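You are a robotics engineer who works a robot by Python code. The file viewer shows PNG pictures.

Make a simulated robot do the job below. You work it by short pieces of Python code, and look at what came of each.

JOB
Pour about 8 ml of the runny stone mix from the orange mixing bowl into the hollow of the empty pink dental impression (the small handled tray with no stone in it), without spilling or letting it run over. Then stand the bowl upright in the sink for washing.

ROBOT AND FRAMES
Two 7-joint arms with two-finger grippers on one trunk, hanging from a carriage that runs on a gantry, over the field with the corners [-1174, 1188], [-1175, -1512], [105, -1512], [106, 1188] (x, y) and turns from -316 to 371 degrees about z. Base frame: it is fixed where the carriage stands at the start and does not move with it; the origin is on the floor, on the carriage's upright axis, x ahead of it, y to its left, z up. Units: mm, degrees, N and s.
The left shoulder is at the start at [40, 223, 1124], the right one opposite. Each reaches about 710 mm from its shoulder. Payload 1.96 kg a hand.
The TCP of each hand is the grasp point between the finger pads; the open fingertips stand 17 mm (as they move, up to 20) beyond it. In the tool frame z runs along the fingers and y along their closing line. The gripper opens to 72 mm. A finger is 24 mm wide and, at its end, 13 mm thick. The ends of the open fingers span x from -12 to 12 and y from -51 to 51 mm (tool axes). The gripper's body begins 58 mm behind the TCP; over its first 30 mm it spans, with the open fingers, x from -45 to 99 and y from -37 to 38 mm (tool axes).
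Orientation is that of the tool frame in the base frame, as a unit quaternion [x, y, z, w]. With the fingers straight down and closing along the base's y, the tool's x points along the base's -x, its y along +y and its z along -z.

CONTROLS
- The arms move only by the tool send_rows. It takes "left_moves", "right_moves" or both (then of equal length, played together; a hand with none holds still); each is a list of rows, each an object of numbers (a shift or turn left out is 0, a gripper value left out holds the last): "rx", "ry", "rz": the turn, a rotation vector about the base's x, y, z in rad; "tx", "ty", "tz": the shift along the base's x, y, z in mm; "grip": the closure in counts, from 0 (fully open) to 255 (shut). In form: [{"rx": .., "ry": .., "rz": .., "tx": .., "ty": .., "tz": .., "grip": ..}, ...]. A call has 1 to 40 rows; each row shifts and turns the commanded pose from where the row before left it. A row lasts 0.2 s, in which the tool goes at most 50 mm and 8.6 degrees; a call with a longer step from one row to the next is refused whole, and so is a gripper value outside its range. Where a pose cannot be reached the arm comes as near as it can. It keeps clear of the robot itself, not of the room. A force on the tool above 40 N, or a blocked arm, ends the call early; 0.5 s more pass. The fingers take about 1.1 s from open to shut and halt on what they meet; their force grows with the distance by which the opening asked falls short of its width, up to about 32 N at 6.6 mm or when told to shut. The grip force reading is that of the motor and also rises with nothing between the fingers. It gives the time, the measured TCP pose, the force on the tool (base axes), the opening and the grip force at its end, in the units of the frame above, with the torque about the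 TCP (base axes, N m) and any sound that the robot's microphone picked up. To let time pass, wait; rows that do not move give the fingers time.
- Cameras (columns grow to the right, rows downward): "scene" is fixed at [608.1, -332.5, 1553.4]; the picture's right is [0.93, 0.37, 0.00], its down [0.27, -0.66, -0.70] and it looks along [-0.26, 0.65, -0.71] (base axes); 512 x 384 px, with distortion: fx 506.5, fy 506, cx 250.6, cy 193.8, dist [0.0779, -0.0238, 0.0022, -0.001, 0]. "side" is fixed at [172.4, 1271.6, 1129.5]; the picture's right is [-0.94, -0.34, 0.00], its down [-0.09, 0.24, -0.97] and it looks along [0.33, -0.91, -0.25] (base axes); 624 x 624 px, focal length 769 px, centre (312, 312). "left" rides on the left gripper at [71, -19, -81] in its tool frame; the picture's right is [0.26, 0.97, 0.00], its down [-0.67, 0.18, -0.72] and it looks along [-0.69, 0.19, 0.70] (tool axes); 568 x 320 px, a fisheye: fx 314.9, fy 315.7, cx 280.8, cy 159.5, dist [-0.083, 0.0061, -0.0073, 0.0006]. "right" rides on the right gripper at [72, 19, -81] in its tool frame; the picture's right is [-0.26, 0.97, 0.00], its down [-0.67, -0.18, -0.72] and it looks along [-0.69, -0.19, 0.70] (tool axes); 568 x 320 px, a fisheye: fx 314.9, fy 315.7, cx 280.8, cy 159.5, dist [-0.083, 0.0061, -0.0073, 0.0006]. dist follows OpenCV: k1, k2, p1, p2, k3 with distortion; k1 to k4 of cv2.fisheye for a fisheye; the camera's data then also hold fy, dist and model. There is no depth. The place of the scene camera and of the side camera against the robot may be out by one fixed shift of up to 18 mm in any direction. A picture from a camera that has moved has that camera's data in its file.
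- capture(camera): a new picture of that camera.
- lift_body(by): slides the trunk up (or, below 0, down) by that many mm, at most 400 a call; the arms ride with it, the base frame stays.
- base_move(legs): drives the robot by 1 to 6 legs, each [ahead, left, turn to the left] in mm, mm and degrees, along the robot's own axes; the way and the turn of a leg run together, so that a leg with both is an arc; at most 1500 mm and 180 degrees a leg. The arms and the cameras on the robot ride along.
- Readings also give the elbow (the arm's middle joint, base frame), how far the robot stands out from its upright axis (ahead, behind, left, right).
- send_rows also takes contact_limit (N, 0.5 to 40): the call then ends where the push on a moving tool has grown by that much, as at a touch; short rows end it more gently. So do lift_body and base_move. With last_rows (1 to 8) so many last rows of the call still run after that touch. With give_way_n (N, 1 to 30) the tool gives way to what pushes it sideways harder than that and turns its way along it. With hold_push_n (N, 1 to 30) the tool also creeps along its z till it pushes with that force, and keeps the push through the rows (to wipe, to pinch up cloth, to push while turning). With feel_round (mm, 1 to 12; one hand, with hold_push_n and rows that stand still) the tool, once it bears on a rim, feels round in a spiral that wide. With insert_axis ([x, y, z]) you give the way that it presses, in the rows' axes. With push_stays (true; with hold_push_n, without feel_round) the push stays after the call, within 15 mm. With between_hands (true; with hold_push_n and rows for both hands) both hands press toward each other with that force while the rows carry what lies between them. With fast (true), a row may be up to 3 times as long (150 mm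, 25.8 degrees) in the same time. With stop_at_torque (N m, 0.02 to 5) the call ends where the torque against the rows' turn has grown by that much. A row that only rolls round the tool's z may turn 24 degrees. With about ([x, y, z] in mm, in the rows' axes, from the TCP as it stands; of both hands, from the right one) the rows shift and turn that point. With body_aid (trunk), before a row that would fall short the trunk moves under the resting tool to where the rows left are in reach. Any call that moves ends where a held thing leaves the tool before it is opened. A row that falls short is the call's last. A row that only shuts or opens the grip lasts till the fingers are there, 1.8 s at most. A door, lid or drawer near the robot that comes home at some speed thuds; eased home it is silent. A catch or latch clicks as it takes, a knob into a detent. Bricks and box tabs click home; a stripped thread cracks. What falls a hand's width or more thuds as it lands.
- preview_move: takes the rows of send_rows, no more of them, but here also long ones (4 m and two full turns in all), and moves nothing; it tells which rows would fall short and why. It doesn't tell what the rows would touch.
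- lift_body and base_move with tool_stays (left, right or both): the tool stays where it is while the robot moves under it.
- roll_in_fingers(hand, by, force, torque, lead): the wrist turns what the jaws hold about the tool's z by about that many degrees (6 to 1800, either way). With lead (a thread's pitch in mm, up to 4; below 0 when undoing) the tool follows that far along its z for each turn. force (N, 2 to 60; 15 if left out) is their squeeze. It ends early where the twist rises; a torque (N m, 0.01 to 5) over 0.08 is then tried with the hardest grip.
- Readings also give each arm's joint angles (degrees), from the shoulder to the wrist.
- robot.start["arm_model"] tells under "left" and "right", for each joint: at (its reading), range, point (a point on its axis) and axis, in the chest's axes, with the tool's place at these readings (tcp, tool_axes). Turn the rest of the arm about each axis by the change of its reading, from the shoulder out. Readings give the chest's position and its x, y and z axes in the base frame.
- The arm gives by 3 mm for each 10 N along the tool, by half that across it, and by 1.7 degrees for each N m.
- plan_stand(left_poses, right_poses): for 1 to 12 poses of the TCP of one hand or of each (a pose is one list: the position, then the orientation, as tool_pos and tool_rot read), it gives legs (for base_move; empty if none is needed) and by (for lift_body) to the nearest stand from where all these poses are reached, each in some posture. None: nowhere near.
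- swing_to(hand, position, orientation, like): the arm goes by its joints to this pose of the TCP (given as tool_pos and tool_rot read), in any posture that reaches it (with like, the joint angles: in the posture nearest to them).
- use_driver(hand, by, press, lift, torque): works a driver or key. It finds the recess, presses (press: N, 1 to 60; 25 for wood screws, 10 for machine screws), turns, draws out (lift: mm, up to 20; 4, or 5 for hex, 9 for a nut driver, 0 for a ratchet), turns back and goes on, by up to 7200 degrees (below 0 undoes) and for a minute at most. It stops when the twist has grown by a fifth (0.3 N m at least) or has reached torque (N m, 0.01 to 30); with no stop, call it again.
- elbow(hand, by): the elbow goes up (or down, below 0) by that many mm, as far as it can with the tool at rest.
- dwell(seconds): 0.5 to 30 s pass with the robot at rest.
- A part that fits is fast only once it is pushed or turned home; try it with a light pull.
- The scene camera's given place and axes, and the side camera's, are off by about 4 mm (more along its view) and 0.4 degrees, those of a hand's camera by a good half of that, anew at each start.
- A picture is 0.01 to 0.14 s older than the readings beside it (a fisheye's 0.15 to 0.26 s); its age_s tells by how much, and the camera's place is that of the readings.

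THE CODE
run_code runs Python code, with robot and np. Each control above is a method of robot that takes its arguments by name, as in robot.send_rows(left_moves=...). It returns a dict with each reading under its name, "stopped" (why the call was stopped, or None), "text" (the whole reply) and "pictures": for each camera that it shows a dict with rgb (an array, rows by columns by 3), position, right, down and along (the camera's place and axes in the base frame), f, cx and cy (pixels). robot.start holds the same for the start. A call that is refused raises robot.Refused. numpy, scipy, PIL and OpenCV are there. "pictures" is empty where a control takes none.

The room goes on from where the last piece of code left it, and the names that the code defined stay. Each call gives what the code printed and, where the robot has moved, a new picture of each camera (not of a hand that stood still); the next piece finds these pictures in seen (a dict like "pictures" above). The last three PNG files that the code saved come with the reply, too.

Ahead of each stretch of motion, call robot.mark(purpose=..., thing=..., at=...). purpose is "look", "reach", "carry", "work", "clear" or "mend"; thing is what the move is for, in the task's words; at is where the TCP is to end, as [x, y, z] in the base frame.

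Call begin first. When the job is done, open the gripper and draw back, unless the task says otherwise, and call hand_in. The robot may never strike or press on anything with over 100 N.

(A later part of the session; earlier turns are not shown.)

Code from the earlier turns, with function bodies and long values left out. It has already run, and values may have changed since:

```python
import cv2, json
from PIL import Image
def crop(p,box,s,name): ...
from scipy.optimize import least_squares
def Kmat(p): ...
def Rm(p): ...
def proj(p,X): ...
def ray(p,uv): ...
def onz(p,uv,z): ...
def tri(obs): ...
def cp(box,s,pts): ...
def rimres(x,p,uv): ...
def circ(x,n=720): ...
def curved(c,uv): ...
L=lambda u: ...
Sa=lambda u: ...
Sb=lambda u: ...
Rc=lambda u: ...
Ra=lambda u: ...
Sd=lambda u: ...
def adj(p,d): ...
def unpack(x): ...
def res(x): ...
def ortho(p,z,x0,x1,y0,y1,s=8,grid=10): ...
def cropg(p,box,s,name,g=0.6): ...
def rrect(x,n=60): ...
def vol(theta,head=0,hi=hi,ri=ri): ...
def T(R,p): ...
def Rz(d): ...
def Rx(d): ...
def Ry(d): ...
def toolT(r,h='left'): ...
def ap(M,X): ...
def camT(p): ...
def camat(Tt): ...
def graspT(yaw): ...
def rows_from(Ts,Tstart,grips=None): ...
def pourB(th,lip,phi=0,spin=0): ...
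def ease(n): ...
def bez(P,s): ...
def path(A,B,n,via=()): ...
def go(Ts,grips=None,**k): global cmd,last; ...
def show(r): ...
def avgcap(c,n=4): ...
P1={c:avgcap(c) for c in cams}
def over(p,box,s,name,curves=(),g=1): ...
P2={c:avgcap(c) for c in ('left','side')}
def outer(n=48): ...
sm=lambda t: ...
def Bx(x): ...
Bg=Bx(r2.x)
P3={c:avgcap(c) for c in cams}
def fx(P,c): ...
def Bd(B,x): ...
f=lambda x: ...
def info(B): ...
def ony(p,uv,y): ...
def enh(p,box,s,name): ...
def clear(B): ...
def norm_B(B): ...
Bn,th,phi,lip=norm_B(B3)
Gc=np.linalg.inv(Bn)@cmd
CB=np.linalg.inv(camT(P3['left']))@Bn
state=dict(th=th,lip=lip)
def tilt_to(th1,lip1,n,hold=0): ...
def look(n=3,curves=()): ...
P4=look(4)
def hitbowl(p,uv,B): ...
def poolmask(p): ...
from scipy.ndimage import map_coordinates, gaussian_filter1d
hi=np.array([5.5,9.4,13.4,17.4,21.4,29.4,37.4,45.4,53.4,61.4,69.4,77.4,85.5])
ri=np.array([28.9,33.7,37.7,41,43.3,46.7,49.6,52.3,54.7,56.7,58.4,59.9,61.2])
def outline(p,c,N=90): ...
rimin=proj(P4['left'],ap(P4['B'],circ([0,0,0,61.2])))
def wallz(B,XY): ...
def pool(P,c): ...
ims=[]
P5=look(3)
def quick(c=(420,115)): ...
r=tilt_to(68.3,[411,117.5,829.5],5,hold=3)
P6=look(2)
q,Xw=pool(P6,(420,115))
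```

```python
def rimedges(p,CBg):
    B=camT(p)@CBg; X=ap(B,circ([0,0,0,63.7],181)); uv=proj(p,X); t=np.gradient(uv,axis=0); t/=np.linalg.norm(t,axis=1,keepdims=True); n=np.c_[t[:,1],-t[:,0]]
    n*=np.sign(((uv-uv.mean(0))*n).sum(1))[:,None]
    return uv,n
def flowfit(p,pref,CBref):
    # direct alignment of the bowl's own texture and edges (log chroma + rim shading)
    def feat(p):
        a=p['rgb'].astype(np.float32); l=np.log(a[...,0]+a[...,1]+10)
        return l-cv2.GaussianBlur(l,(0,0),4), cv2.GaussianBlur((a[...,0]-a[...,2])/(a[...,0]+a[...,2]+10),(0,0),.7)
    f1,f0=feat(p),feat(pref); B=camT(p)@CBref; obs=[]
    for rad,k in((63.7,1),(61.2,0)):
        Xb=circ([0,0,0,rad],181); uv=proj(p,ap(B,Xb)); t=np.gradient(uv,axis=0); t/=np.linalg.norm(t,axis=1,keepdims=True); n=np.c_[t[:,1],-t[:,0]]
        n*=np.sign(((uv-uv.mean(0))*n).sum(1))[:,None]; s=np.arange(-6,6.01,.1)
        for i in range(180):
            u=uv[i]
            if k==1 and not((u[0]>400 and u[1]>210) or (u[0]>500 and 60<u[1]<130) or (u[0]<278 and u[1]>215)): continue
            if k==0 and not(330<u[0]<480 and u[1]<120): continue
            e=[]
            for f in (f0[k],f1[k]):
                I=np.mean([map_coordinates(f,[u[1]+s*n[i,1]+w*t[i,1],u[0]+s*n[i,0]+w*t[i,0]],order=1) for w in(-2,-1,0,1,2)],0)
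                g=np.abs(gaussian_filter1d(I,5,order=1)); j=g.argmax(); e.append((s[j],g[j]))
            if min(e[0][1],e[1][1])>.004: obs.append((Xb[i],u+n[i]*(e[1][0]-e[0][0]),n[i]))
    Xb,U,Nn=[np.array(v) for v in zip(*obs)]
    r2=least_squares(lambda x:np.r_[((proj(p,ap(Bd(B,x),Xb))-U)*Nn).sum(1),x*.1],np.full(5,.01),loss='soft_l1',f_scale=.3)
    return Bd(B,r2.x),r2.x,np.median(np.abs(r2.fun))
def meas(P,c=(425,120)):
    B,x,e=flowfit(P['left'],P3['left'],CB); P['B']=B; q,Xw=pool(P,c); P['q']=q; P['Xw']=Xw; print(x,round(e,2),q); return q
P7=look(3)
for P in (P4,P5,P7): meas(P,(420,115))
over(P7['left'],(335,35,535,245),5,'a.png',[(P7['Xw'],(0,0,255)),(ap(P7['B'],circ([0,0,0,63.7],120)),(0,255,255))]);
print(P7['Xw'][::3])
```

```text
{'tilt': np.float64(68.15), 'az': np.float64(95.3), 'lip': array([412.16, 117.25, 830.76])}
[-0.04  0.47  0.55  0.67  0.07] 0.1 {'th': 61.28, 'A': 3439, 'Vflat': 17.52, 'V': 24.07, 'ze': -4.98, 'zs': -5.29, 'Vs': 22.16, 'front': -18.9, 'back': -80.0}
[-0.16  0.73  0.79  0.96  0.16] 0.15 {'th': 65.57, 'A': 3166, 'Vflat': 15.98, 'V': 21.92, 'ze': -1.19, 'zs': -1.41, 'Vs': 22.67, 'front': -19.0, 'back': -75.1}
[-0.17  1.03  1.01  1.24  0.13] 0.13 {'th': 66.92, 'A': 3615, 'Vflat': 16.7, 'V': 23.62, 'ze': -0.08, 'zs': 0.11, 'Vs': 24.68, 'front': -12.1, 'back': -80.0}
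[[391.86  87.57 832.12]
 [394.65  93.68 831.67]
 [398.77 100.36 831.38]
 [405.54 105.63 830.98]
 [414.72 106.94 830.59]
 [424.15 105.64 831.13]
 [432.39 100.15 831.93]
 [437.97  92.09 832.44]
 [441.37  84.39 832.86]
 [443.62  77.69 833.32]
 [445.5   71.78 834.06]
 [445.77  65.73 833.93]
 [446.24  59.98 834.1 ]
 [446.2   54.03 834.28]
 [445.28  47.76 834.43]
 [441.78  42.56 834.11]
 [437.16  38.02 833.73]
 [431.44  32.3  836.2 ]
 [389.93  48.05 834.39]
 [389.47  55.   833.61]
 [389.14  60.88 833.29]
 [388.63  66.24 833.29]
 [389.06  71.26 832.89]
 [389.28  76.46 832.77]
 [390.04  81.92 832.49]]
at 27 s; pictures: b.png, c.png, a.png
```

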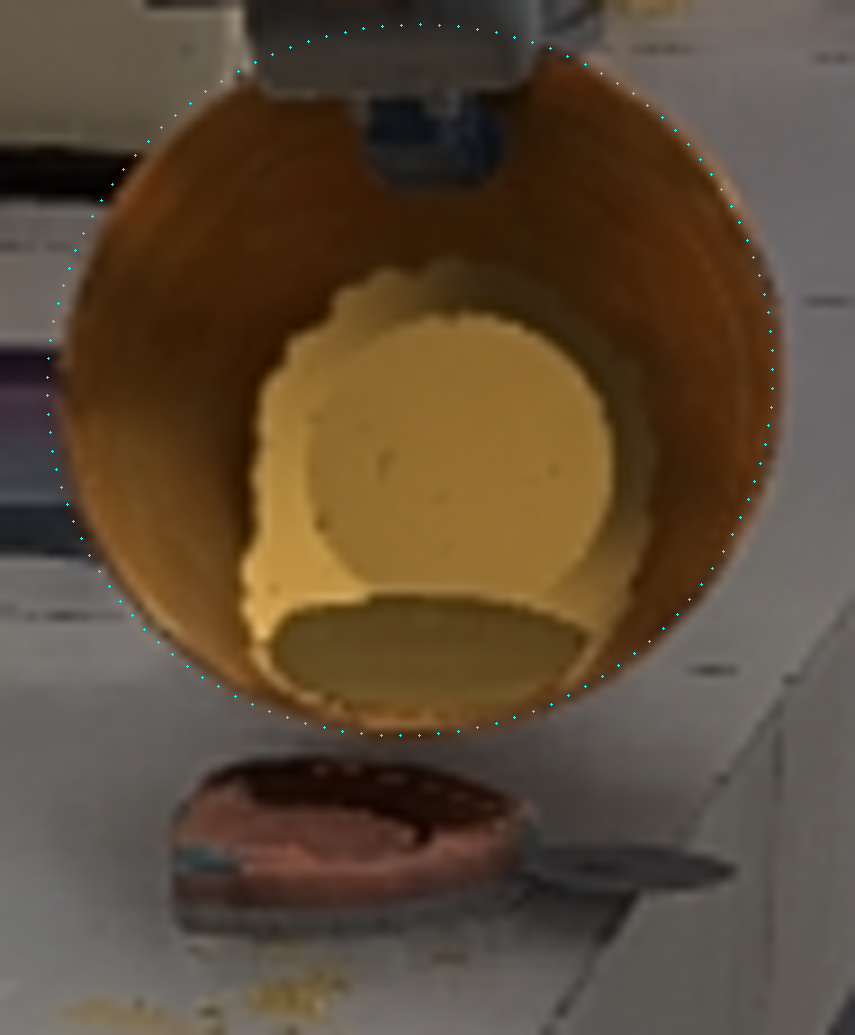

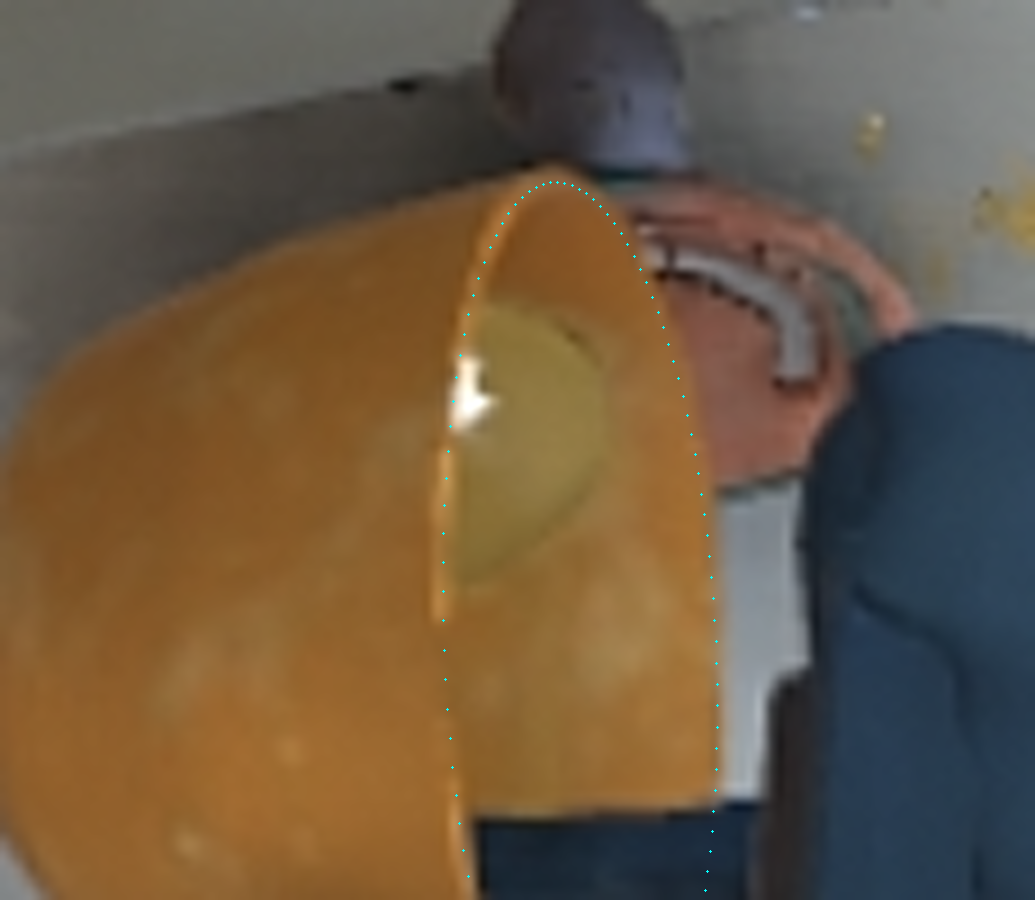

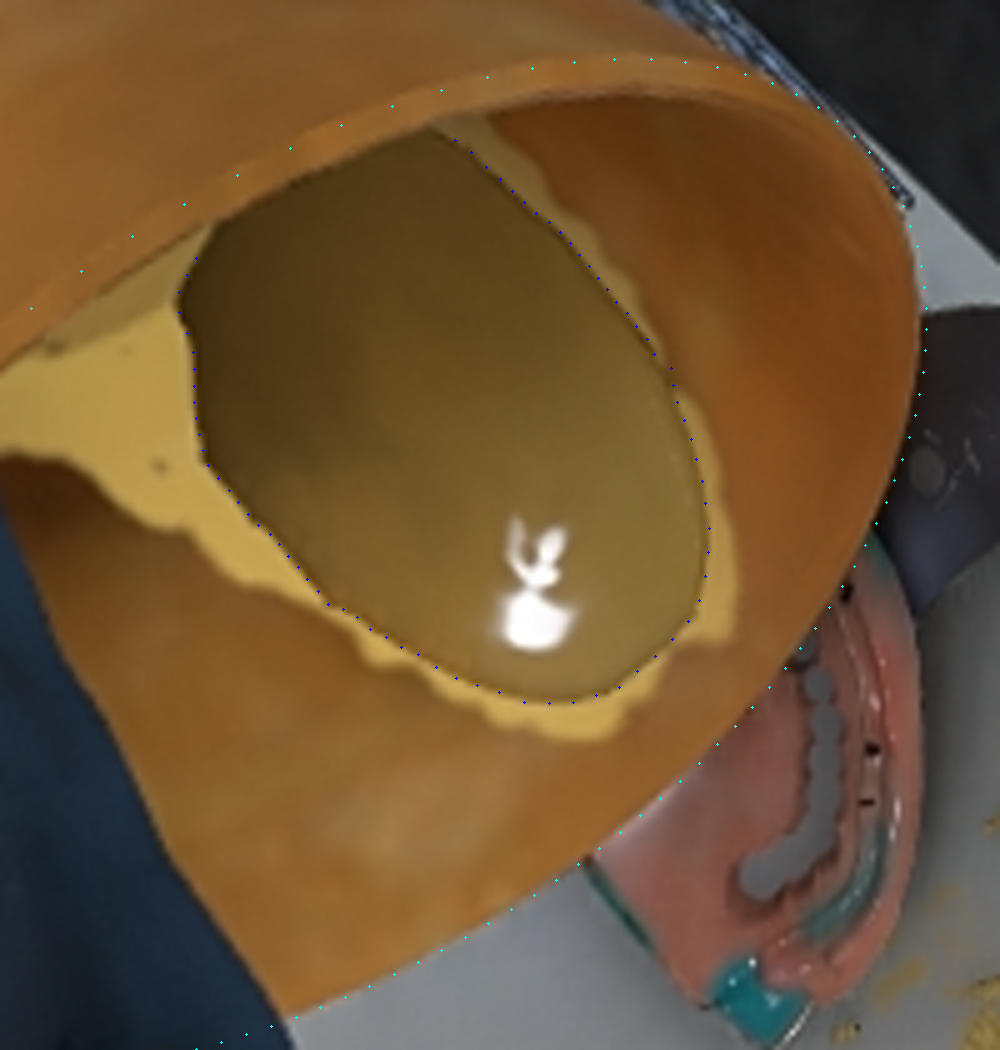

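```python
log=[]
def step(dth,n=5,dl=(0,0,0),c=(428,124)):
    th0,l0=state['th'],state['lip']; dl=np.array(dl,float)
    Bs=[pourB(th0+dth*s,l0+dl*s,phi) for s in np.arange(1,n+1)/n]
    r=go([B@Gc for B in Bs]); state.update(th=th0+dth,lip=l0+dl)
    P={k:robot.capture(camera=k)['pictures'][k] for k in('left','right','side')}; P['t']=r['clock']; print(r['clock'],round(state['th'],1),r['stopped'],end=' ')
    try: meas(P,c)
    except Exception as e: print('meas failed',e); P['Xw']=np.zeros((1,3))
    log.append(P); return P
def views(P):
    over(P['left'],(335,35,535,255),5,'a.png',[(P['Xw'],(0,0,255))])
    Image.fromarray(np.hstack([over(P['side'],(385,270,455,340),9,None),over(P['right'],(325,40,395,110),9,None)])).save('b.png')
for i in range(3):
    P=step(0.9,5,(0,0,-0.4))
    if P['q']['front']>-4: break
views(P)
```

```text
28.5 69.2 None [-0.22  1.14  1.09  1.31  0.15] 0.14 {'th': 68.03, 'A': 3563, 'Vflat': 15.93, 'V': 22.74, 'ze': 0.67, 'zs': 1.07, 'Vs': 25.09, 'front': -11.9, 'back': -79.1}
29.6 70.1 None [-0.16  1.22  1.12  1.49  0.15] 0.16 {'th': 68.31, 'A': 3571, 'Vflat': 16.03, 'V': 22.86, 'ze': 0.96, 'zs': 1.36, 'Vs': 25.43, 'front': -12.1, 'back': -79.1}
30.6 71.0 None [-0.17  1.24  1.25  1.78  0.34] 0.15 {'th': 69.02, 'A': 3510, 'Vflat': 15.96, 'V': 22.64, 'ze': 1.57, 'zs': 2.05, 'Vs': 26.16, 'front': -12.1, 'back': -76.9}
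at 31 s; pictures: scene, left, side, a.png, b.png
```

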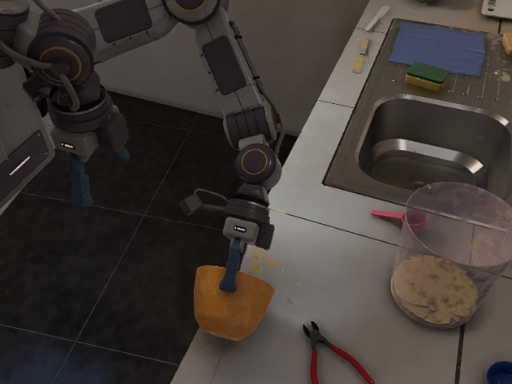

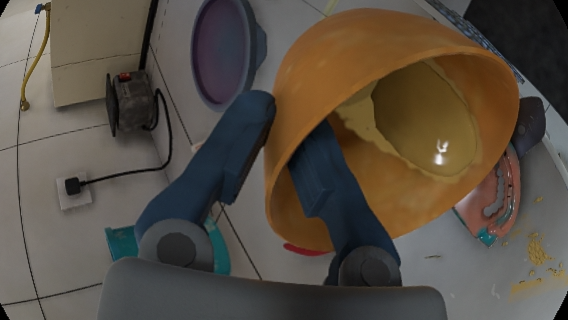

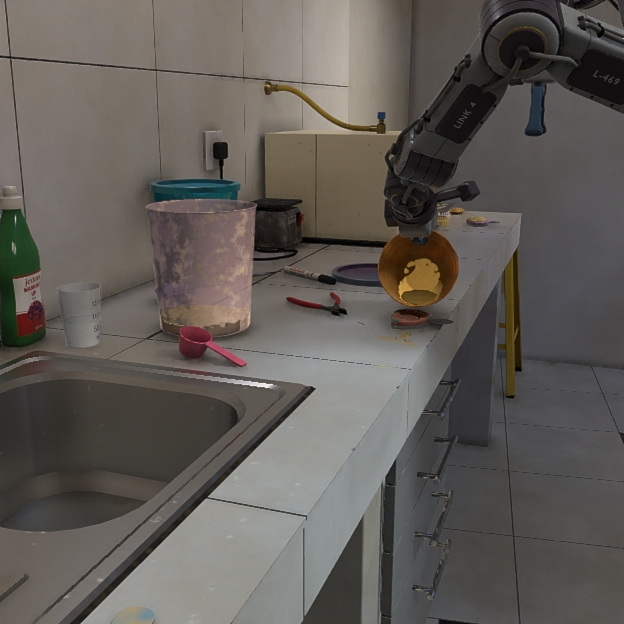

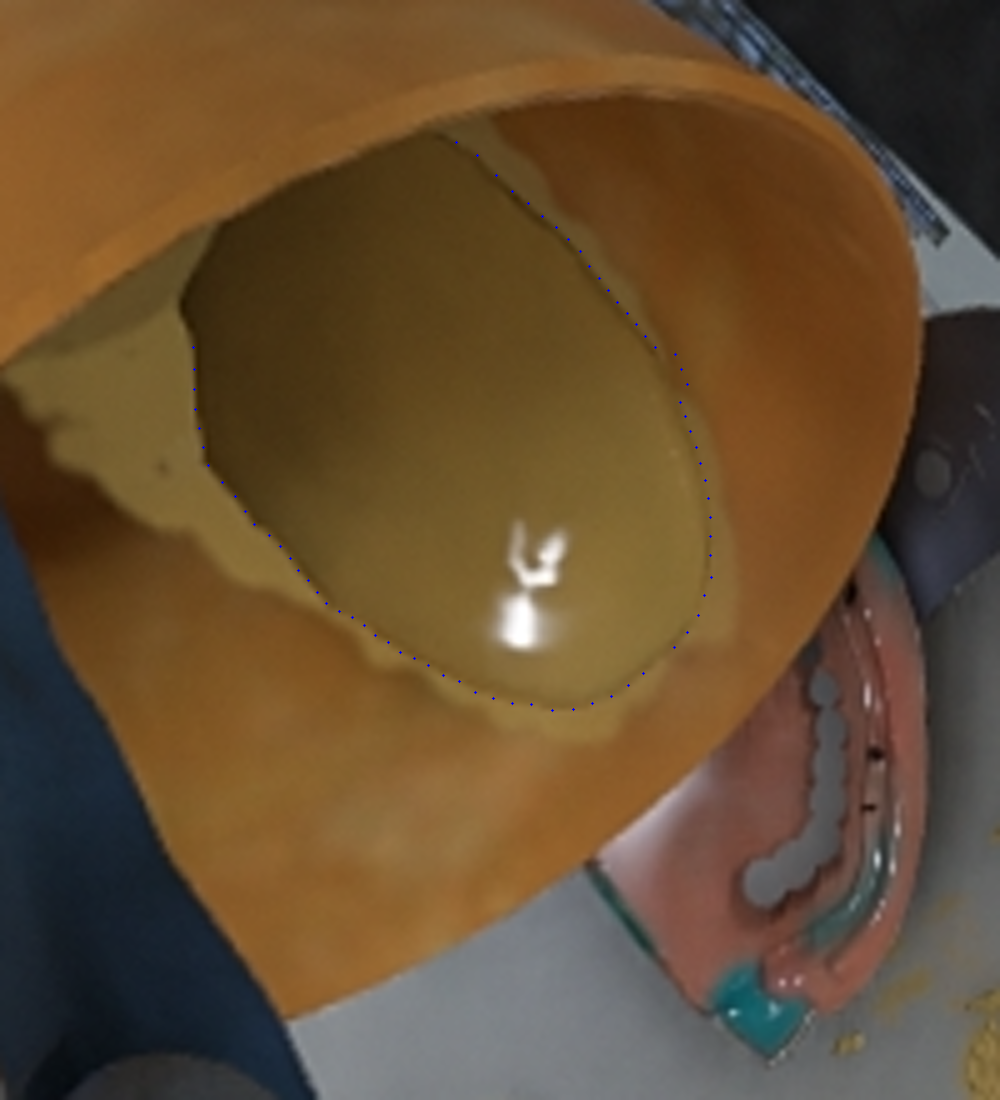

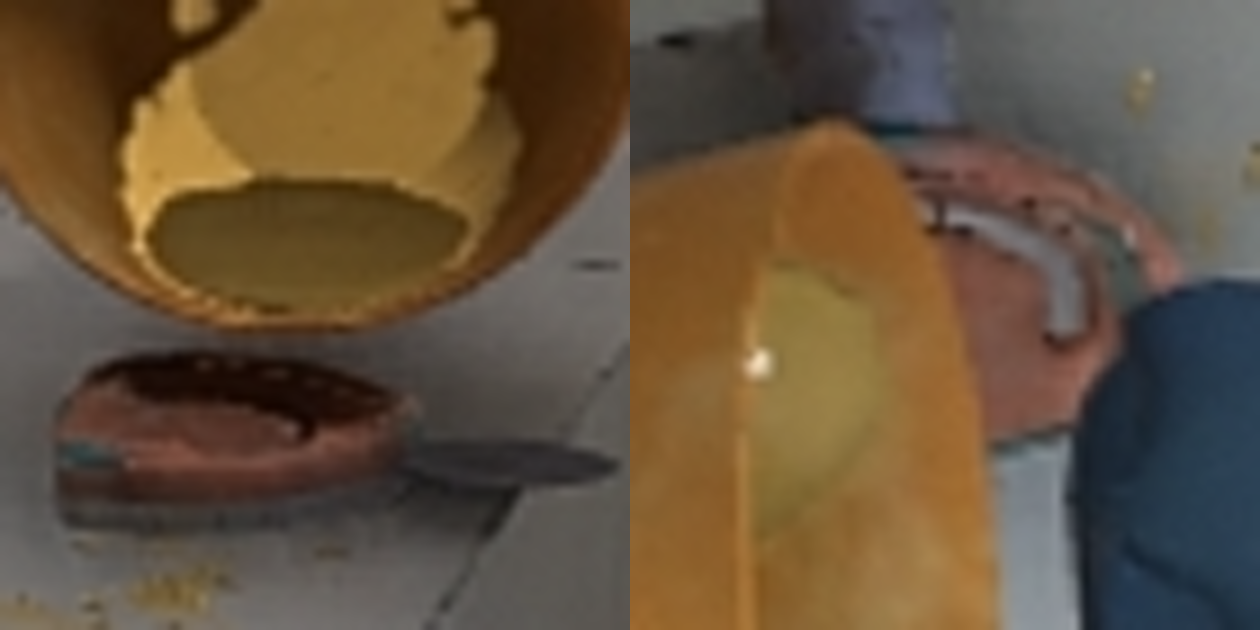

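```python
import time
fe=cp((335,35),5,[(70,350),(105,338),(140,322),(172,303)])
for R_ in (28,28.86,29.5):
    print(R_,least_squares(lambda x:curved(proj(P7['left'],ap(P7['B'],circ([0,0,x[0]-85.5,R_]))),fe),[5.]).x)
l2=cp((255,0),4,[(310,507),(350,514),(410,506),(480,478),(550,428),(600,368),(625,310),(635,260)])
l1=cp((255,0),5,[(200,270),(240,335),(310,383),(400,398),(490,380),(580,325),(640,250),(668,160),(660,80),(625,20)])
B1=T(np.eye(3),[453.41,373.85,886.53])
print(least_squares(lambda x:curved(proj(P2['left'],ap(Bg,circ([0,0,x[0]-85.5,x[1]]))),l2),[13.,37]).x)
print(least_squares(lambda x:curved(proj(P1['left'],ap(B1,circ([0,0,x[0]-85.5,x[1]]))),l1),[13.,37]).x)
def hitfast(p,uv,B):
    Bi=np.linalg.inv(B); o=ap(Bi,p['position'])[0]; d=ray(p,uv)@Bi[:3,:3].T
    lo=-o[2]/d[:,2]; X=o+lo[:,None]*d; ok=np.hypot(X[:,0],X[:,1])<61.2; up=lo+200
    for i in range(14):
        t=(lo+up)/2; X=o+t[:,None]*d; h=X[:,2]+85.5; ins=(h>=hi[0])&(np.hypot(X[:,0],X[:,1])<np.interp(h,hi,ri)); lo=np.where(ins,t,lo); up=np.where(ins,up,t)
    return X[ok]
def slices(Xb):
    h=Xb[:,2]+85.5; psi=np.arctan2(Xb[:,0],Xb[:,1]); H=np.arange(5.5,85.6,1.)
    def side(m):
        o=np.argsort(h[m]); return h[m][o],psi[m][o]
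    hp,pp=side(psi>0); hm,pm=side(psi<0)
    Hm=np.arange(32,62.); p0=np.mean(np.interp(Hm,hp,pp)+np.interp(Hm,hm,pm))/2
    a=np.interp(H,hp,pp)-p0; b=p0-np.interp(H,hm,pm); w=np.where(H>=hm[0],(a+b)/2,a)
    w[H>h.max()]=0; r=np.interp(H,hi,ri)
    # behind the last point seen: carry the surface on as a plane
    k=H<hp[0]; u=np.interp(hp[0],hi,ri)*np.cos(pp[0]-p0)+(H[k]-hp[0])*.42; w[k]=np.arccos(np.clip(u/r[k],-1,1))
    return (r*r*(w-np.sin(w)*np.cos(w))).sum()/1000,(2*r*np.sin(w)).sum(),(r*(1-np.cos(w)))[[10,20,30,40,50,60,70,78]],h.max()-85.5
def meas2(P,c=(428,124),CBx=None):
    p=P['left']
    if CBx is not None: P['B']=camT(p)@CBx
    B=P['B']; uv=outline(p,c); d=np.linalg.norm(uv[:,None]-rimin[None,::3],axis=2).min(1); uv=uv[(d>3.5)|(uv[:,1]>125)]
    Xb=hitfast(p,uv,B); P['Xw']=ap(B,Xb); Vf,A,dep,fr=slices(Xb)
    P['q']=dict(Vf=round(float(Vf),2),A=round(float(A)),V=round(float(Vf+2.2*A/1000),2),front=round(float(fr),1),dep=dep.round(1).tolist()); return P['q']
print(meas2(P3,(405,105)))
for P in (P4,P5): print(meas2(P,(420,115)))
for P in [P7]+log:
    t=time.time(); print(meas2(P),round(time.time()-t,3))
t=time.time(); robot.capture(camera='left'); print(time.time()-t)
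print(info(log[-1]['B']))
```

```text
28 [5.01]
28.86 [4.18]
29.5 [3.56]
[13.86 36.49]
[12.25 37.82]
{'Vf': 22.0, 'A': 2495, 'V': 27.49, 'front': -34.8, 'dep': [17.5, 14.9, 8.7, 3.3, 0.0, 0.0, 0.0, 0.0]}
{'Vf': 16.63, 'A': 2961, 'V': 23.15, 'front': -18.9, 'dep': [11.0, 11.0, 8.9, 6.8, 4.0, 0.3, 0.0, 0.0]}
{'Vf': 16.6, 'A': 2960, 'V': 23.12, 'front': -19.0, 'dep': [11.0, 11.1, 8.8, 6.9, 4.1, 0.3, 0.0, 0.0]}
{'Vf': 16.22, 'A': 3231, 'V': 23.33, 'front': -11.9, 'dep': [8.8, 10.1, 9.1, 7.6, 5.9, 3.0, 0.0, 0.0]} 0.02
{'Vf': 16.21, 'A': 3228, 'V': 23.31, 'front': -11.9, 'dep': [8.9, 10.1, 9.1, 7.6, 6.0, 2.9, 0.0, 0.0]} 0.02
{'Vf': 16.32, 'A': 3237, 'V': 23.44, 'front': -12.2, 'dep': [8.8, 10.2, 9.2, 7.6, 5.9, 2.9, 0.0, 0.0]} 0.02
{'Vf': 16.74, 'A': 3260, 'V': 23.91, 'front': -12.1, 'dep': [9.0, 10.3, 9.3, 7.6, 6.3, 3.0, 0.0, 0.0]} 0.02
0.8081245422363281
{'tilt': np.float64(69.02), 'az': np.float64(95.2), 'lip': array([412.01, 120.68, 831.43])}
at 31 s; pictures: none, as the robot has not moved
```

```python
CBn=np.linalg.inv(camT(log[-1]['left']))@log[-1]['B']
def step2(dth,n=2,dl=(0,0,0),c=(435,130),more=('side',)):
    th0,l0=state['th'],state['lip']; dl=np.array(dl,float)
    Bs=[pourB(th0+dth*s,l0+dl*s,phi) for s in np.arange(1,n+1)/n]
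    r=go([B@Gc for B in Bs]); state.update(th=th0+dth,lip=l0+dl)
    P={k:robot.capture(camera=k)['pictures'][k] for k in ('left',)+tuple(more)}; P['t']=r['clock']
    try: meas2(P,c,CBn)
    except Exception as e: print('meas failed',e); P['Xw']=np.zeros((1,3)); P['q']=None
    print(r['clock'],round(state['th'],1),r['stopped'],P['q']); log.append(P); return P
def tipback(d=9,n=4):
    l=state['lip']; return tilt_to(state['th']-d,[l[0],l[1],max(l[2],827+(72-(state['th']-d))*.7)],n)
n0=len(log); woke=False
for i in range(11):
    P=step2(0.35,2,(0.4,-0.8,-0.3) if i<5 else (0,0,0),more=())
    if P['q'] is None or P['q']['front']>-10.3 or P['q']['dep'][0]<7.8: woke=True; break
if woke:
    for i in range(8):
        P=step2(0,1)
        if P['q'] is None or P['q']['V']<17.0: tipback(); print('tipped back'); break
P={k:robot.capture(camera=k)['pictures'][k] for k in('left','right','side')}; print(meas2(P,(435,130),CBn)); views(P)
```

```text
31.3 71.4 None {'Vf': 16.79, 'A': 3267, 'V': 23.98, 'front': -11.9, 'dep': [8.9, 10.1, 9.2, 7.7, 6.3, 2.9, 0.0, 0.0]}
32.0 71.7 None {'Vf': 17.1, 'A': 3300, 'V': 24.36, 'front': -11.5, 'dep': [8.9, 10.1, 9.2, 7.7, 6.4, 3.1, 0.0, 0.0]}
32.9 72.0 None {'Vf': 17.26, 'A': 3340, 'V': 24.61, 'front': -11.2, 'dep': [8.8, 10.1, 9.2, 7.7, 6.5, 4.0, 0.0, 0.0]}
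33.4 72.4 None {'Vf': 17.39, 'A': 3354, 'V': 24.77, 'front': -11.1, 'dep': [8.9, 10.0, 9.2, 7.8, 6.8, 4.4, 0.0, 0.0]}
34.4 72.7 None {'Vf': 16.63, 'A': 3283, 'V': 23.85, 'front': -11.2, 'dep': [8.7, 10.0, 9.2, 7.7, 6.4, 3.2, 0.0, 0.0]}
35.5 73.1 None {'Vf': 17.27, 'A': 3366, 'V': 24.67, 'front': -10.9, 'dep': [8.6, 10.0, 9.3, 7.7, 6.7, 4.2, 0.0, 0.0]}
35.9 73.4 None {'Vf': 17.37, 'A': 3378, 'V': 24.8, 'front': -10.6, 'dep': [8.6, 9.9, 9.3, 7.8, 6.8, 4.3, 0.0, 0.0]}
36.7 73.8 None {'Vf': 17.38, 'A': 3386, 'V': 24.83, 'front': -10.6, 'dep': [8.5, 9.9, 9.2, 7.8, 6.7, 4.3, 0.0, 0.0]}
37.6 74.1 None {'Vf': 17.33, 'A': 3377, 'V': 24.76, 'front': -10.6, 'dep': [8.4, 9.9, 9.2, 7.8, 6.8, 4.4, 0.0, 0.0]}
38.1 74.5 None {'Vf': 17.4, 'A': 3406, 'V': 24.89, 'front': -10.5, 'dep': [8.4, 10.0, 9.3, 7.9, 6.5, 4.4, 0.0, 0.0]}
38.6 74.8 None {'Vf': 17.32, 'A': 3390, 'V': 24.78, 'front': -10.4, 'dep': [8.3, 10.0, 9.2, 7.9, 6.6, 4.5, 0.0, 0.0]}
{'Vf': 17.15, 'A': 3378, 'V': 24.58, 'front': -10.3, 'dep': [8.3, 9.9, 9.2, 7.9, 6.5, 4.4, 0.0, 0.0]}
at 39 s; pictures: scene, left, side, a.png, b.png
```

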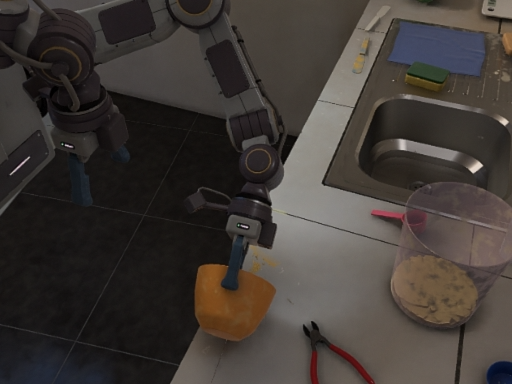

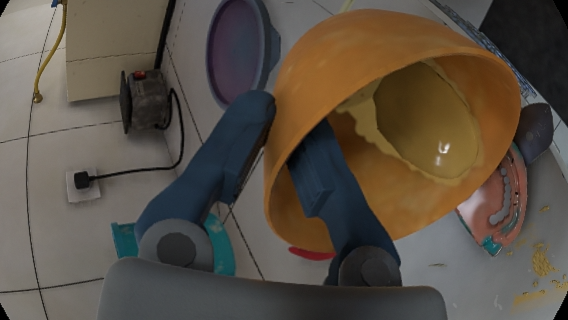

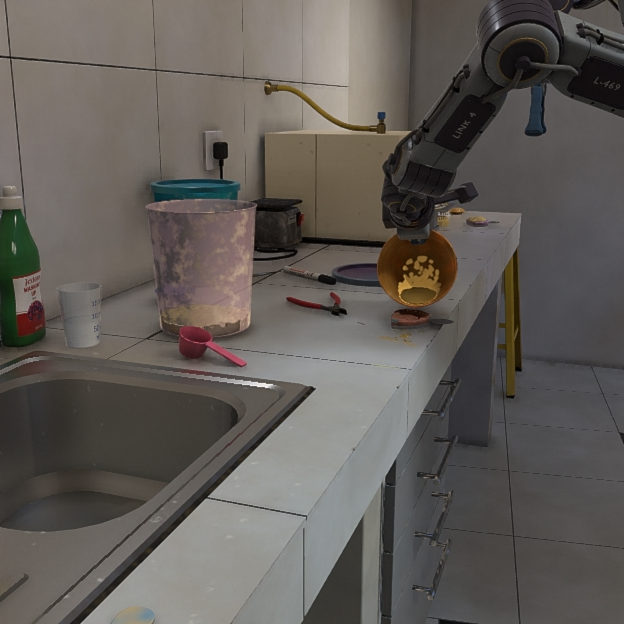

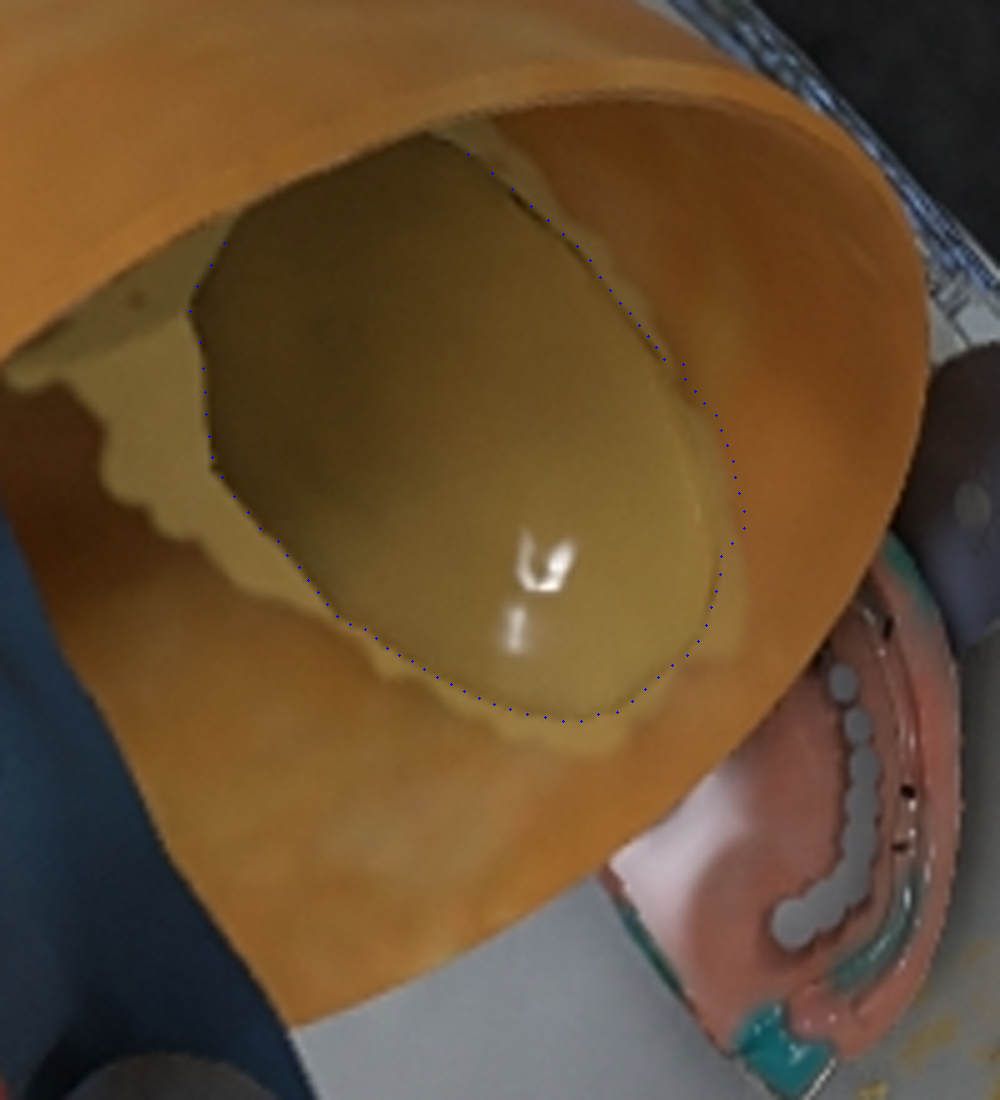

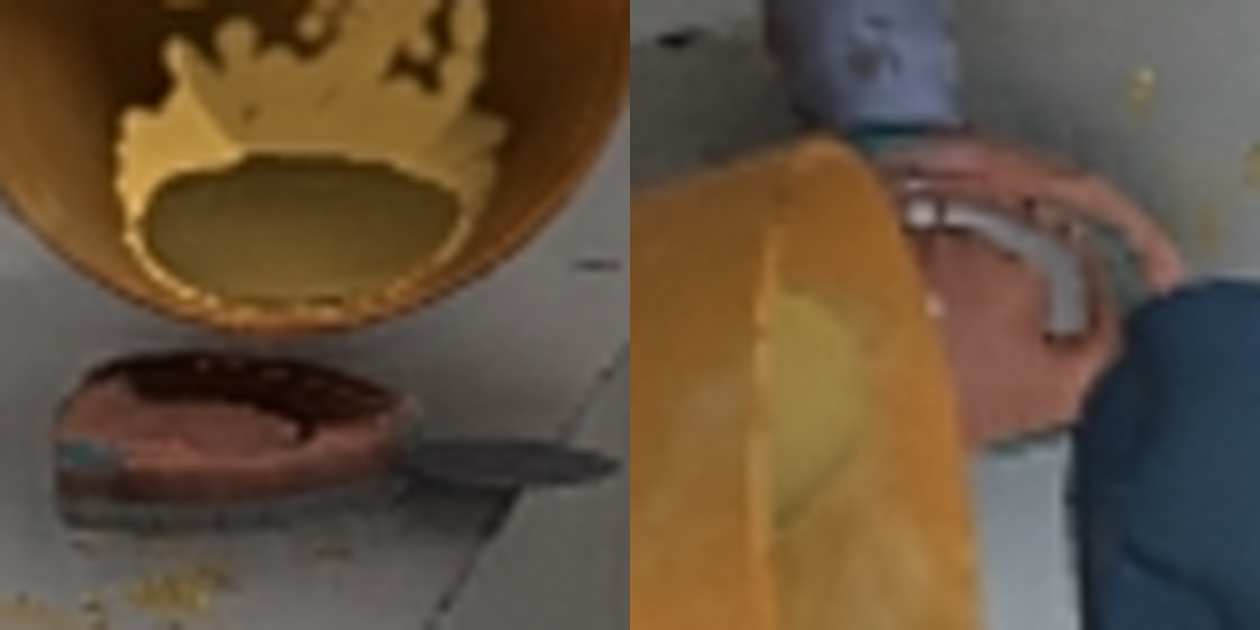

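```python
import inspect
def outline(p,c,N=90):
    rgb=p['rgb']; m=cv2.dilate((rgb[...,2]>95).astype(np.uint8),np.ones((5,5),np.uint8))
    a=rgb[...,1].astype(float)*1.3+rgb[...,2]*.3-.4*rgb[...,0]
    ang=np.arange(N)*2*np.pi/N; rr=np.arange(10,85,.25)
    U=c[0]+np.cos(ang)[:,None]*rr; V=c[1]+np.sin(ang)[:,None]*rr
    I=map_coordinates(np.log(a.clip(20)),[V,U],order=3); g=gaussian_filter1d(I,2,axis=1,order=1)*4
    g[map_coordinates(m,[V,U],order=0)>0]=0; g=g.clip(-.02,None); s=np.minimum(g,.06)+.1*g
    s2=np.vstack([s,s,s]); acc=s2[0].copy(); bk=[]; dd=np.arange(-24,25); pen=.00015*dd**2
    for i in range(1,len(s2)):
        pad=np.pad(acc,24,constant_values=-1e9); M=np.lib.stride_tricks.sliding_window_view(pad,49)-pen
        j=M.argmax(1); bk.append(j-24); acc=M.max(1)+s2[i]
    k=acc.argmax(); ks=[k]
    for b in bk[::-1]: k=k+b[k]; ks.append(k)
    ks=np.array(ks[::-1])[N:2*N]
    ks=np.array([max(k-4,0)+g[i,max(k-4,0):k+5].argmax() for i,k in enumerate(ks)])
    return np.c_[c[0]+np.cos(ang)*rr[ks],c[1]+np.sin(ang)*rr[ks]]
def meas3(P,c=(435,130),v=True):
    B,x,e=flowfit(P['left'],P3['left'],CB); P['B']=B; q=meas2(P,c); 
    if v: print(P.get('t'),x,round(e,2),info(B),q)
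    return q
meas3(P7)
for P in log[::2]: meas3(P)
P8={'left':avgcap('left',3)}; t=time.time(); meas3(P8); print(time.time()-t); show(last)
over(P8['left'],(255,0,555,265),4,'a.png',[(P8['Xw'],(0,0,255)),(ap(P8['B'],circ([0,0,0,63.7],120)),(0,255,255))]);
```

```text
None [-0.17  1.03  1.01  1.24  0.13] 0.13 {'tilt': np.float64(66.92), 'az': np.float64(95.2), 'lip': array([411.88, 119.52, 832.29])} {'Vf': 16.19, 'A': 3219, 'V': 23.27, 'front': -11.9, 'dep': [8.8, 10.1, 9.2, 7.6, 6.1, 2.8, 0.0, 0.0]}
28.5 [-0.22  1.14  1.09  1.31  0.15] 0.14 {'tilt': np.float64(68.03), 'az': np.float64(95.1), 'lip': array([411.48, 119.56, 831.07])} {'Vf': 16.12, 'A': 3229, 'V': 23.22, 'front': -11.8, 'dep': [8.2, 10.1, 9.1, 7.6, 5.9, 2.7, 0.0, 0.0]}
30.6 [-0.17  1.24  1.25  1.78  0.34] 0.15 {'tilt': np.float64(69.02), 'az': np.float64(95.2), 'lip': array([412.01, 120.68, 831.43])} {'Vf': 74.93, 'A': 5673, 'V': 87.4, 'front': -0.6, 'dep': [20.5, 23.3, 23.0, 21.3, 18.3, 16.7, 9.8, 0.3]}
32.0 [-0.18  1.43  1.33  1.91  0.32] 0.19 {'tilt': np.float64(69.85), 'az': np.float64(95.0), 'lip': array([412.25, 117.44, 830.24])} {'Vf': 72.95, 'A': 5687, 'V': 85.46, 'front': -0.2, 'dep': [19.8, 22.8, 22.4, 20.7, 17.7, 16.2, 9.9, 0.1]}
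33.4 [-0.1   1.54  1.37  2.08  0.31] 0.19 {'tilt': np.float64(70.1), 'az': np.float64(95.1), 'lip': array([412.86, 118.7 , 829.73])} {'Vf': 77.03, 'A': 5717, 'V': 89.61, 'front': -0.1, 'dep': [20.8, 23.6, 23.4, 21.8, 18.6, 18.5, 9.7, 0.2]}
35.5 [-0.22  1.76  1.55  2.13  0.26] 0.19 {'tilt': np.float64(71.08), 'az': np.float64(95.1), 'lip': array([413.91, 116.5 , 830.1 ])} {'Vf': 79.13, 'A': 6034, 'V': 92.4, 'front': -0.3, 'dep': [20.4, 23.5, 23.3, 21.8, 18.6, 16.4, 12.3, 5.6]}
36.7 [-0.19  1.84  1.62  2.16  0.23] 0.21 {'tilt': np.float64(71.55), 'az': np.float64(95.2), 'lip': array([415.87, 116.19, 828.9 ])} {'Vf': 77.17, 'A': 5967, 'V': 90.29, 'front': -0.3, 'dep': [20.3, 23.4, 23.3, 21.6, 18.6, 16.3, 10.2, 7.7]}
38.1 [-0.16  1.91  1.6   2.    0.04] 0.28 {'tilt': np.float64(72.26), 'az': np.float64(95.2), 'lip': array([413.5 , 116.55, 830.47])} {'Vf': 79.96, 'A': 6075, 'V': 93.32, 'front': -0.1, 'dep': [20.1, 23.4, 23.2, 21.7, 18.8, 18.6, 12.1, 9.9]}
None [-0.12  1.92  1.57  1.97 -0.03] 0.31 {'tilt': np.float64(72.59), 'az': np.float64(95.4), 'lip': array([413.39, 116.87, 829.85])} {'Vf': 79.12, 'A': 6053, 'V': 92.44, 'front': -0.0, 'dep': [20.1, 23.4, 23.1, 21.7, 18.9, 17.0, 12.2, 8.6]}
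0.04439496994018555
{'stopped': None, 'clock': 38.6, 'left_tool_pos': [419.4, 66.2, 939.7], 'left_tool_rot': [-0.074, 0.862, -0.502, -0.005], 'left_wrist_force': [-0.3, -1.2, -2.1], 'left_wrist_torque': [0.01, 0.02, -0.01], 'left_gripper_width': 2.9, 'left_gripper_force': 29.0, 'left_joint angles': [116.9, 30.7, 24.4, 100.2, -27.0, -26.9, 7.8], 'chest position': [-1.1, -0.0, 1123.8]}
at 39 s; pictures: a.png
```

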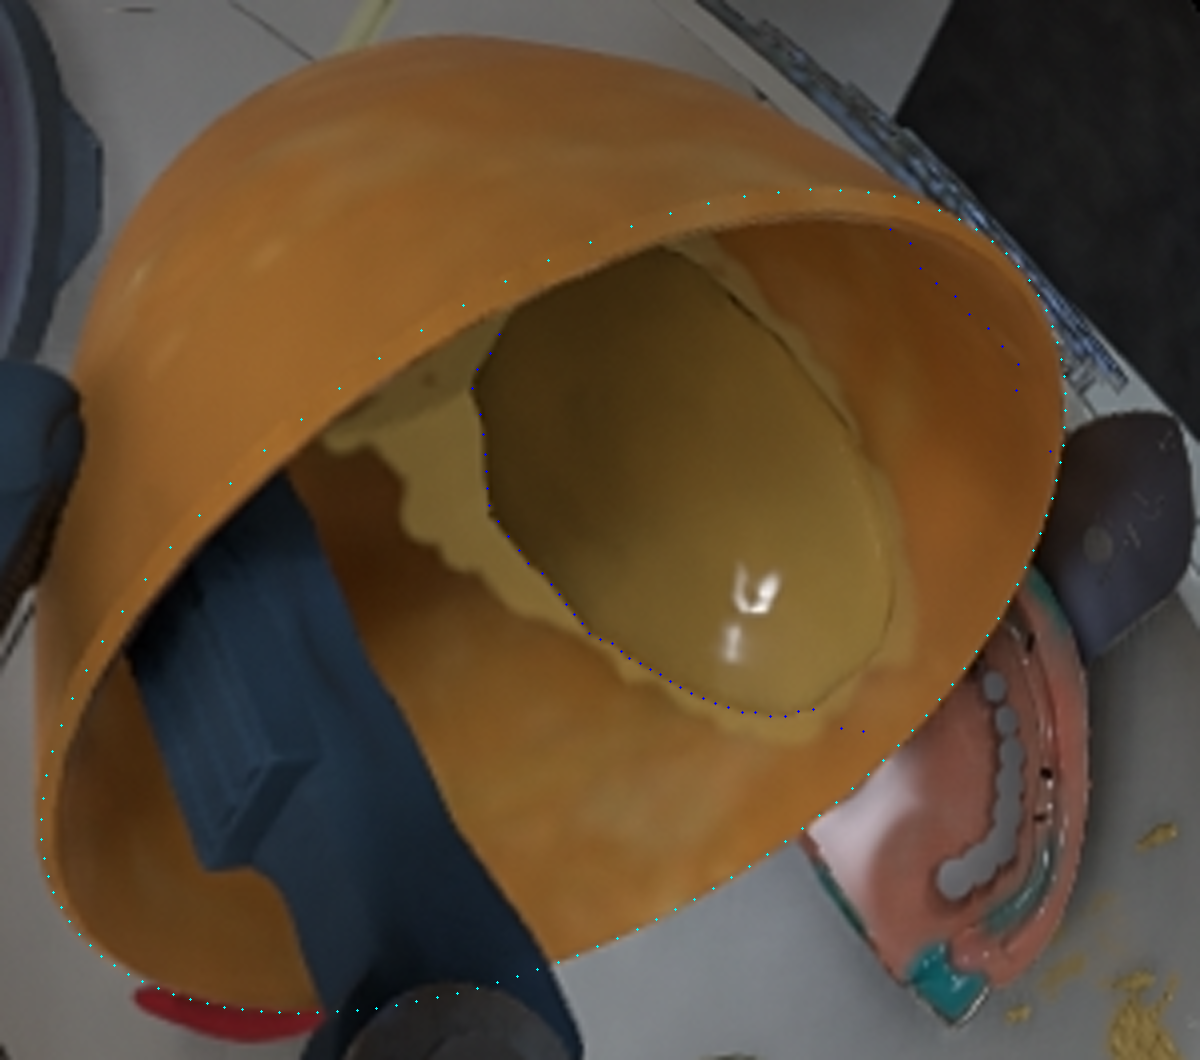

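```python
HH=np.arange(6.5,85,1.); RR=np.interp(HH,hi,ri); SS=np.arange(0,40,.25)   # arc length from the trough line
def unwrap(p,B,sg,p0):
    psi=p0+sg*SS[None]/RR[:,None]; X=np.stack([RR[:,None]*np.sin(psi),RR[:,None]*np.cos(psi),np.repeat(HH[:,None]-85.5,len(SS),1)],-1)
    Xw=ap(B,X.reshape(-1,3)); uv=proj(p,Xw).reshape(len(HH),len(SS),2).astype(np.float32)
    o=ap(np.linalg.inv(B),p['position'])[0]; t=o[2]/(o[2]-X[...,2]); Q=o+(X-o)*t[...,None]
    vis=(np.hypot(Q[...,0],Q[...,1])<60.2)|(HH[:,None]>50)
    return cv2.remap(p['rgb'].astype(np.float32),uv[...,0],uv[...,1],cv2.INTER_CUBIC),vis,Xw.reshape(X.shape)
def dp(s,w=24,pen=.00025):
    acc=s[0].copy(); bk=[]; pe=pen*np.arange(-w,w+1)**2
    for i in range(1,len(s)):
        M=np.lib.stride_tricks.sliding_window_view(np.pad(acc,w,constant_values=-1e9),2*w+1)-pe; bk.append(M.argmax(1)-w); acc=M.max(1)+s[i]
    k=acc.argmax(); ks=[k]
    for b in bk[::-1]: k=k+b[k]; ks.append(k)
    return np.array(ks[::-1])
lim=np.interp(HH,[6,15,25,60,85],[26,33,36,33,25])
def meas3(P,v=True):
    p=P['left']; B,x,e=flowfit(p,P3['left'],CB); P['B']=B; W=[];XX=[];VV=[];U=[]
    for sg in (1,-1):
        im,vis,Xw=unwrap(p,B,sg,0); U.append(im)
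        g=gaussian_filter1d(np.log((im[...,1]*1.3+im[...,2]*.3-.4*im[...,0]).clip(20)),2,axis=1,order=1)*4
        g[cv2.dilate((im[...,2]>80).astype(np.uint8),np.ones((3,15),np.uint8))>0]=0; g[cv2.erode(vis.astype(np.uint8),np.ones((1,11),np.uint8))==0]=0
        s=np.clip(g,-.02,.08)+.1*g; s[SS[None]>lim[:,None]]=-1; s[:,0]=.02
        k=dp(s); W.append(SS[k]); XX.append(Xw[np.arange(len(HH)),k]); VV.append(vis[np.arange(len(HH)),k])
    m=(HH>32)&(HH<60); off=np.median(W[0][m]-W[1][m])/2
    w=np.where(HH>30,(W[0]+W[1])/2,(W[0]-off).clip(0)); f=lambda w:((RR**2*(w/RR-np.sin(w/RR)*np.cos(w/RR))).sum()/1000,(2*RR*np.sin(w/RR)).sum())
    Vf,A=f(w); V1,A1=f(W[0]); P['Xw']=np.vstack([XX[0],XX[1][HH>30]]); P['W']=W; P['U']=np.hstack([U[1][:,::-1],U[0]])
    P['q']=dict(V=round(float(Vf+2.2*A/1000),1),V1=round(float(V1+2.2*A1/1000),1),Vf=round(float(Vf),1),A=round(float(A)),off=round(float(off),1),w=W[0][[3,8,18,28,38,48,58,68,76]].round(1).tolist())
    if v: print(P.get('t'),info(B)['tilt'],P['q'])
    return P['q']
for P in [P4,P5,P6,P7]+log[::2]+[P8]: meas3(P)
over(P8['left'],(335,35,535,255),5,'a.png',[(P8['Xw'],(0,0,255))]);
```

```text
None 61.28 {'V': 5.2, 'V1': 0.2, 'Vf': 1.9, 'A': 1506, 'off': -13.1, 'w': [0.0, 0.0, 0.0, 0.0, 0.8, 2.5, 0.0, 0.0, 0.0]}
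None 65.57 {'V': 20.5, 'V1': 7.6, 'Vf': 15.3, 'A': 2370, 'off': -11.2, 'w': [24.5, 28.5, 19.2, 7.0, 2.0, 2.0, 0.0, 0.8, 0.0]}
None 66.99 {'V': 25.9, 'V1': 27.4, 'Vf': 18.2, 'A': 3495, 'off': 0.2, 'w': [19.8, 26.2, 31.2, 31.0, 31.8, 30.5, 18.5, 14.5, 14.0]}
None 66.92 {'V': 21.3, 'V1': 27.1, 'Vf': 13.6, 'A': 3462, 'off': 2.3, 'w': [24.0, 21.8, 23.0, 21.2, 34.0, 30.2, 29.0, 26.2, 19.0]}
28.5 68.03 {'V': 19.0, 'V1': 24.4, 'Vf': 12.0, 'A': 3213, 'off': 2.4, 'w': [9.8, 17.8, 22.2, 22.5, 34.2, 30.0, 30.8, 26.0, 17.0]}
30.6 69.02 {'V': 24.2, 'V1': 25.7, 'Vf': 16.6, 'A': 3478, 'off': 0.6, 'w': [19.8, 26.5, 31.0, 31.0, 29.5, 25.8, 20.0, 10.2, 17.0]}
32.0 69.85 {'V': 24.6, 'V1': 25.6, 'Vf': 16.9, 'A': 3501, 'off': 0.5, 'w': [19.8, 26.2, 31.0, 31.0, 29.5, 25.8, 20.0, 10.2, 16.0]}
33.4 70.1 {'V': 24.3, 'V1': 25.3, 'Vf': 16.6, 'A': 3479, 'off': 0.5, 'w': [19.5, 26.2, 31.0, 31.0, 29.5, 25.8, 19.8, 9.8, 15.2]}
35.5 71.08 {'V': 24.2, 'V1': 25.2, 'Vf': 16.6, 'A': 3471, 'off': 0.4, 'w': [19.2, 26.2, 30.8, 31.0, 29.5, 26.0, 20.0, 11.0, 13.2]}
36.7 71.55 {'V': 24.2, 'V1': 25.0, 'Vf': 16.6, 'A': 3465, 'off': 0.4, 'w': [19.2, 26.0, 30.8, 30.8, 29.5, 25.8, 20.0, 9.2, 13.0]}
38.1 72.26 {'V': 24.2, 'V1': 24.7, 'Vf': 16.6, 'A': 3467, 'off': 0.1, 'w': [18.8, 25.2, 30.5, 30.8, 29.5, 26.0, 20.2, 9.2, 13.2]}
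None 72.59 {'V': 23.4, 'V1': 24.6, 'Vf': 15.9, 'A': 3411, 'off': 0.2, 'w': [18.5, 25.2, 30.5, 30.5, 29.5, 25.8, 20.2, 9.5, 16.0]}
at 39 s; pictures: a.png
```

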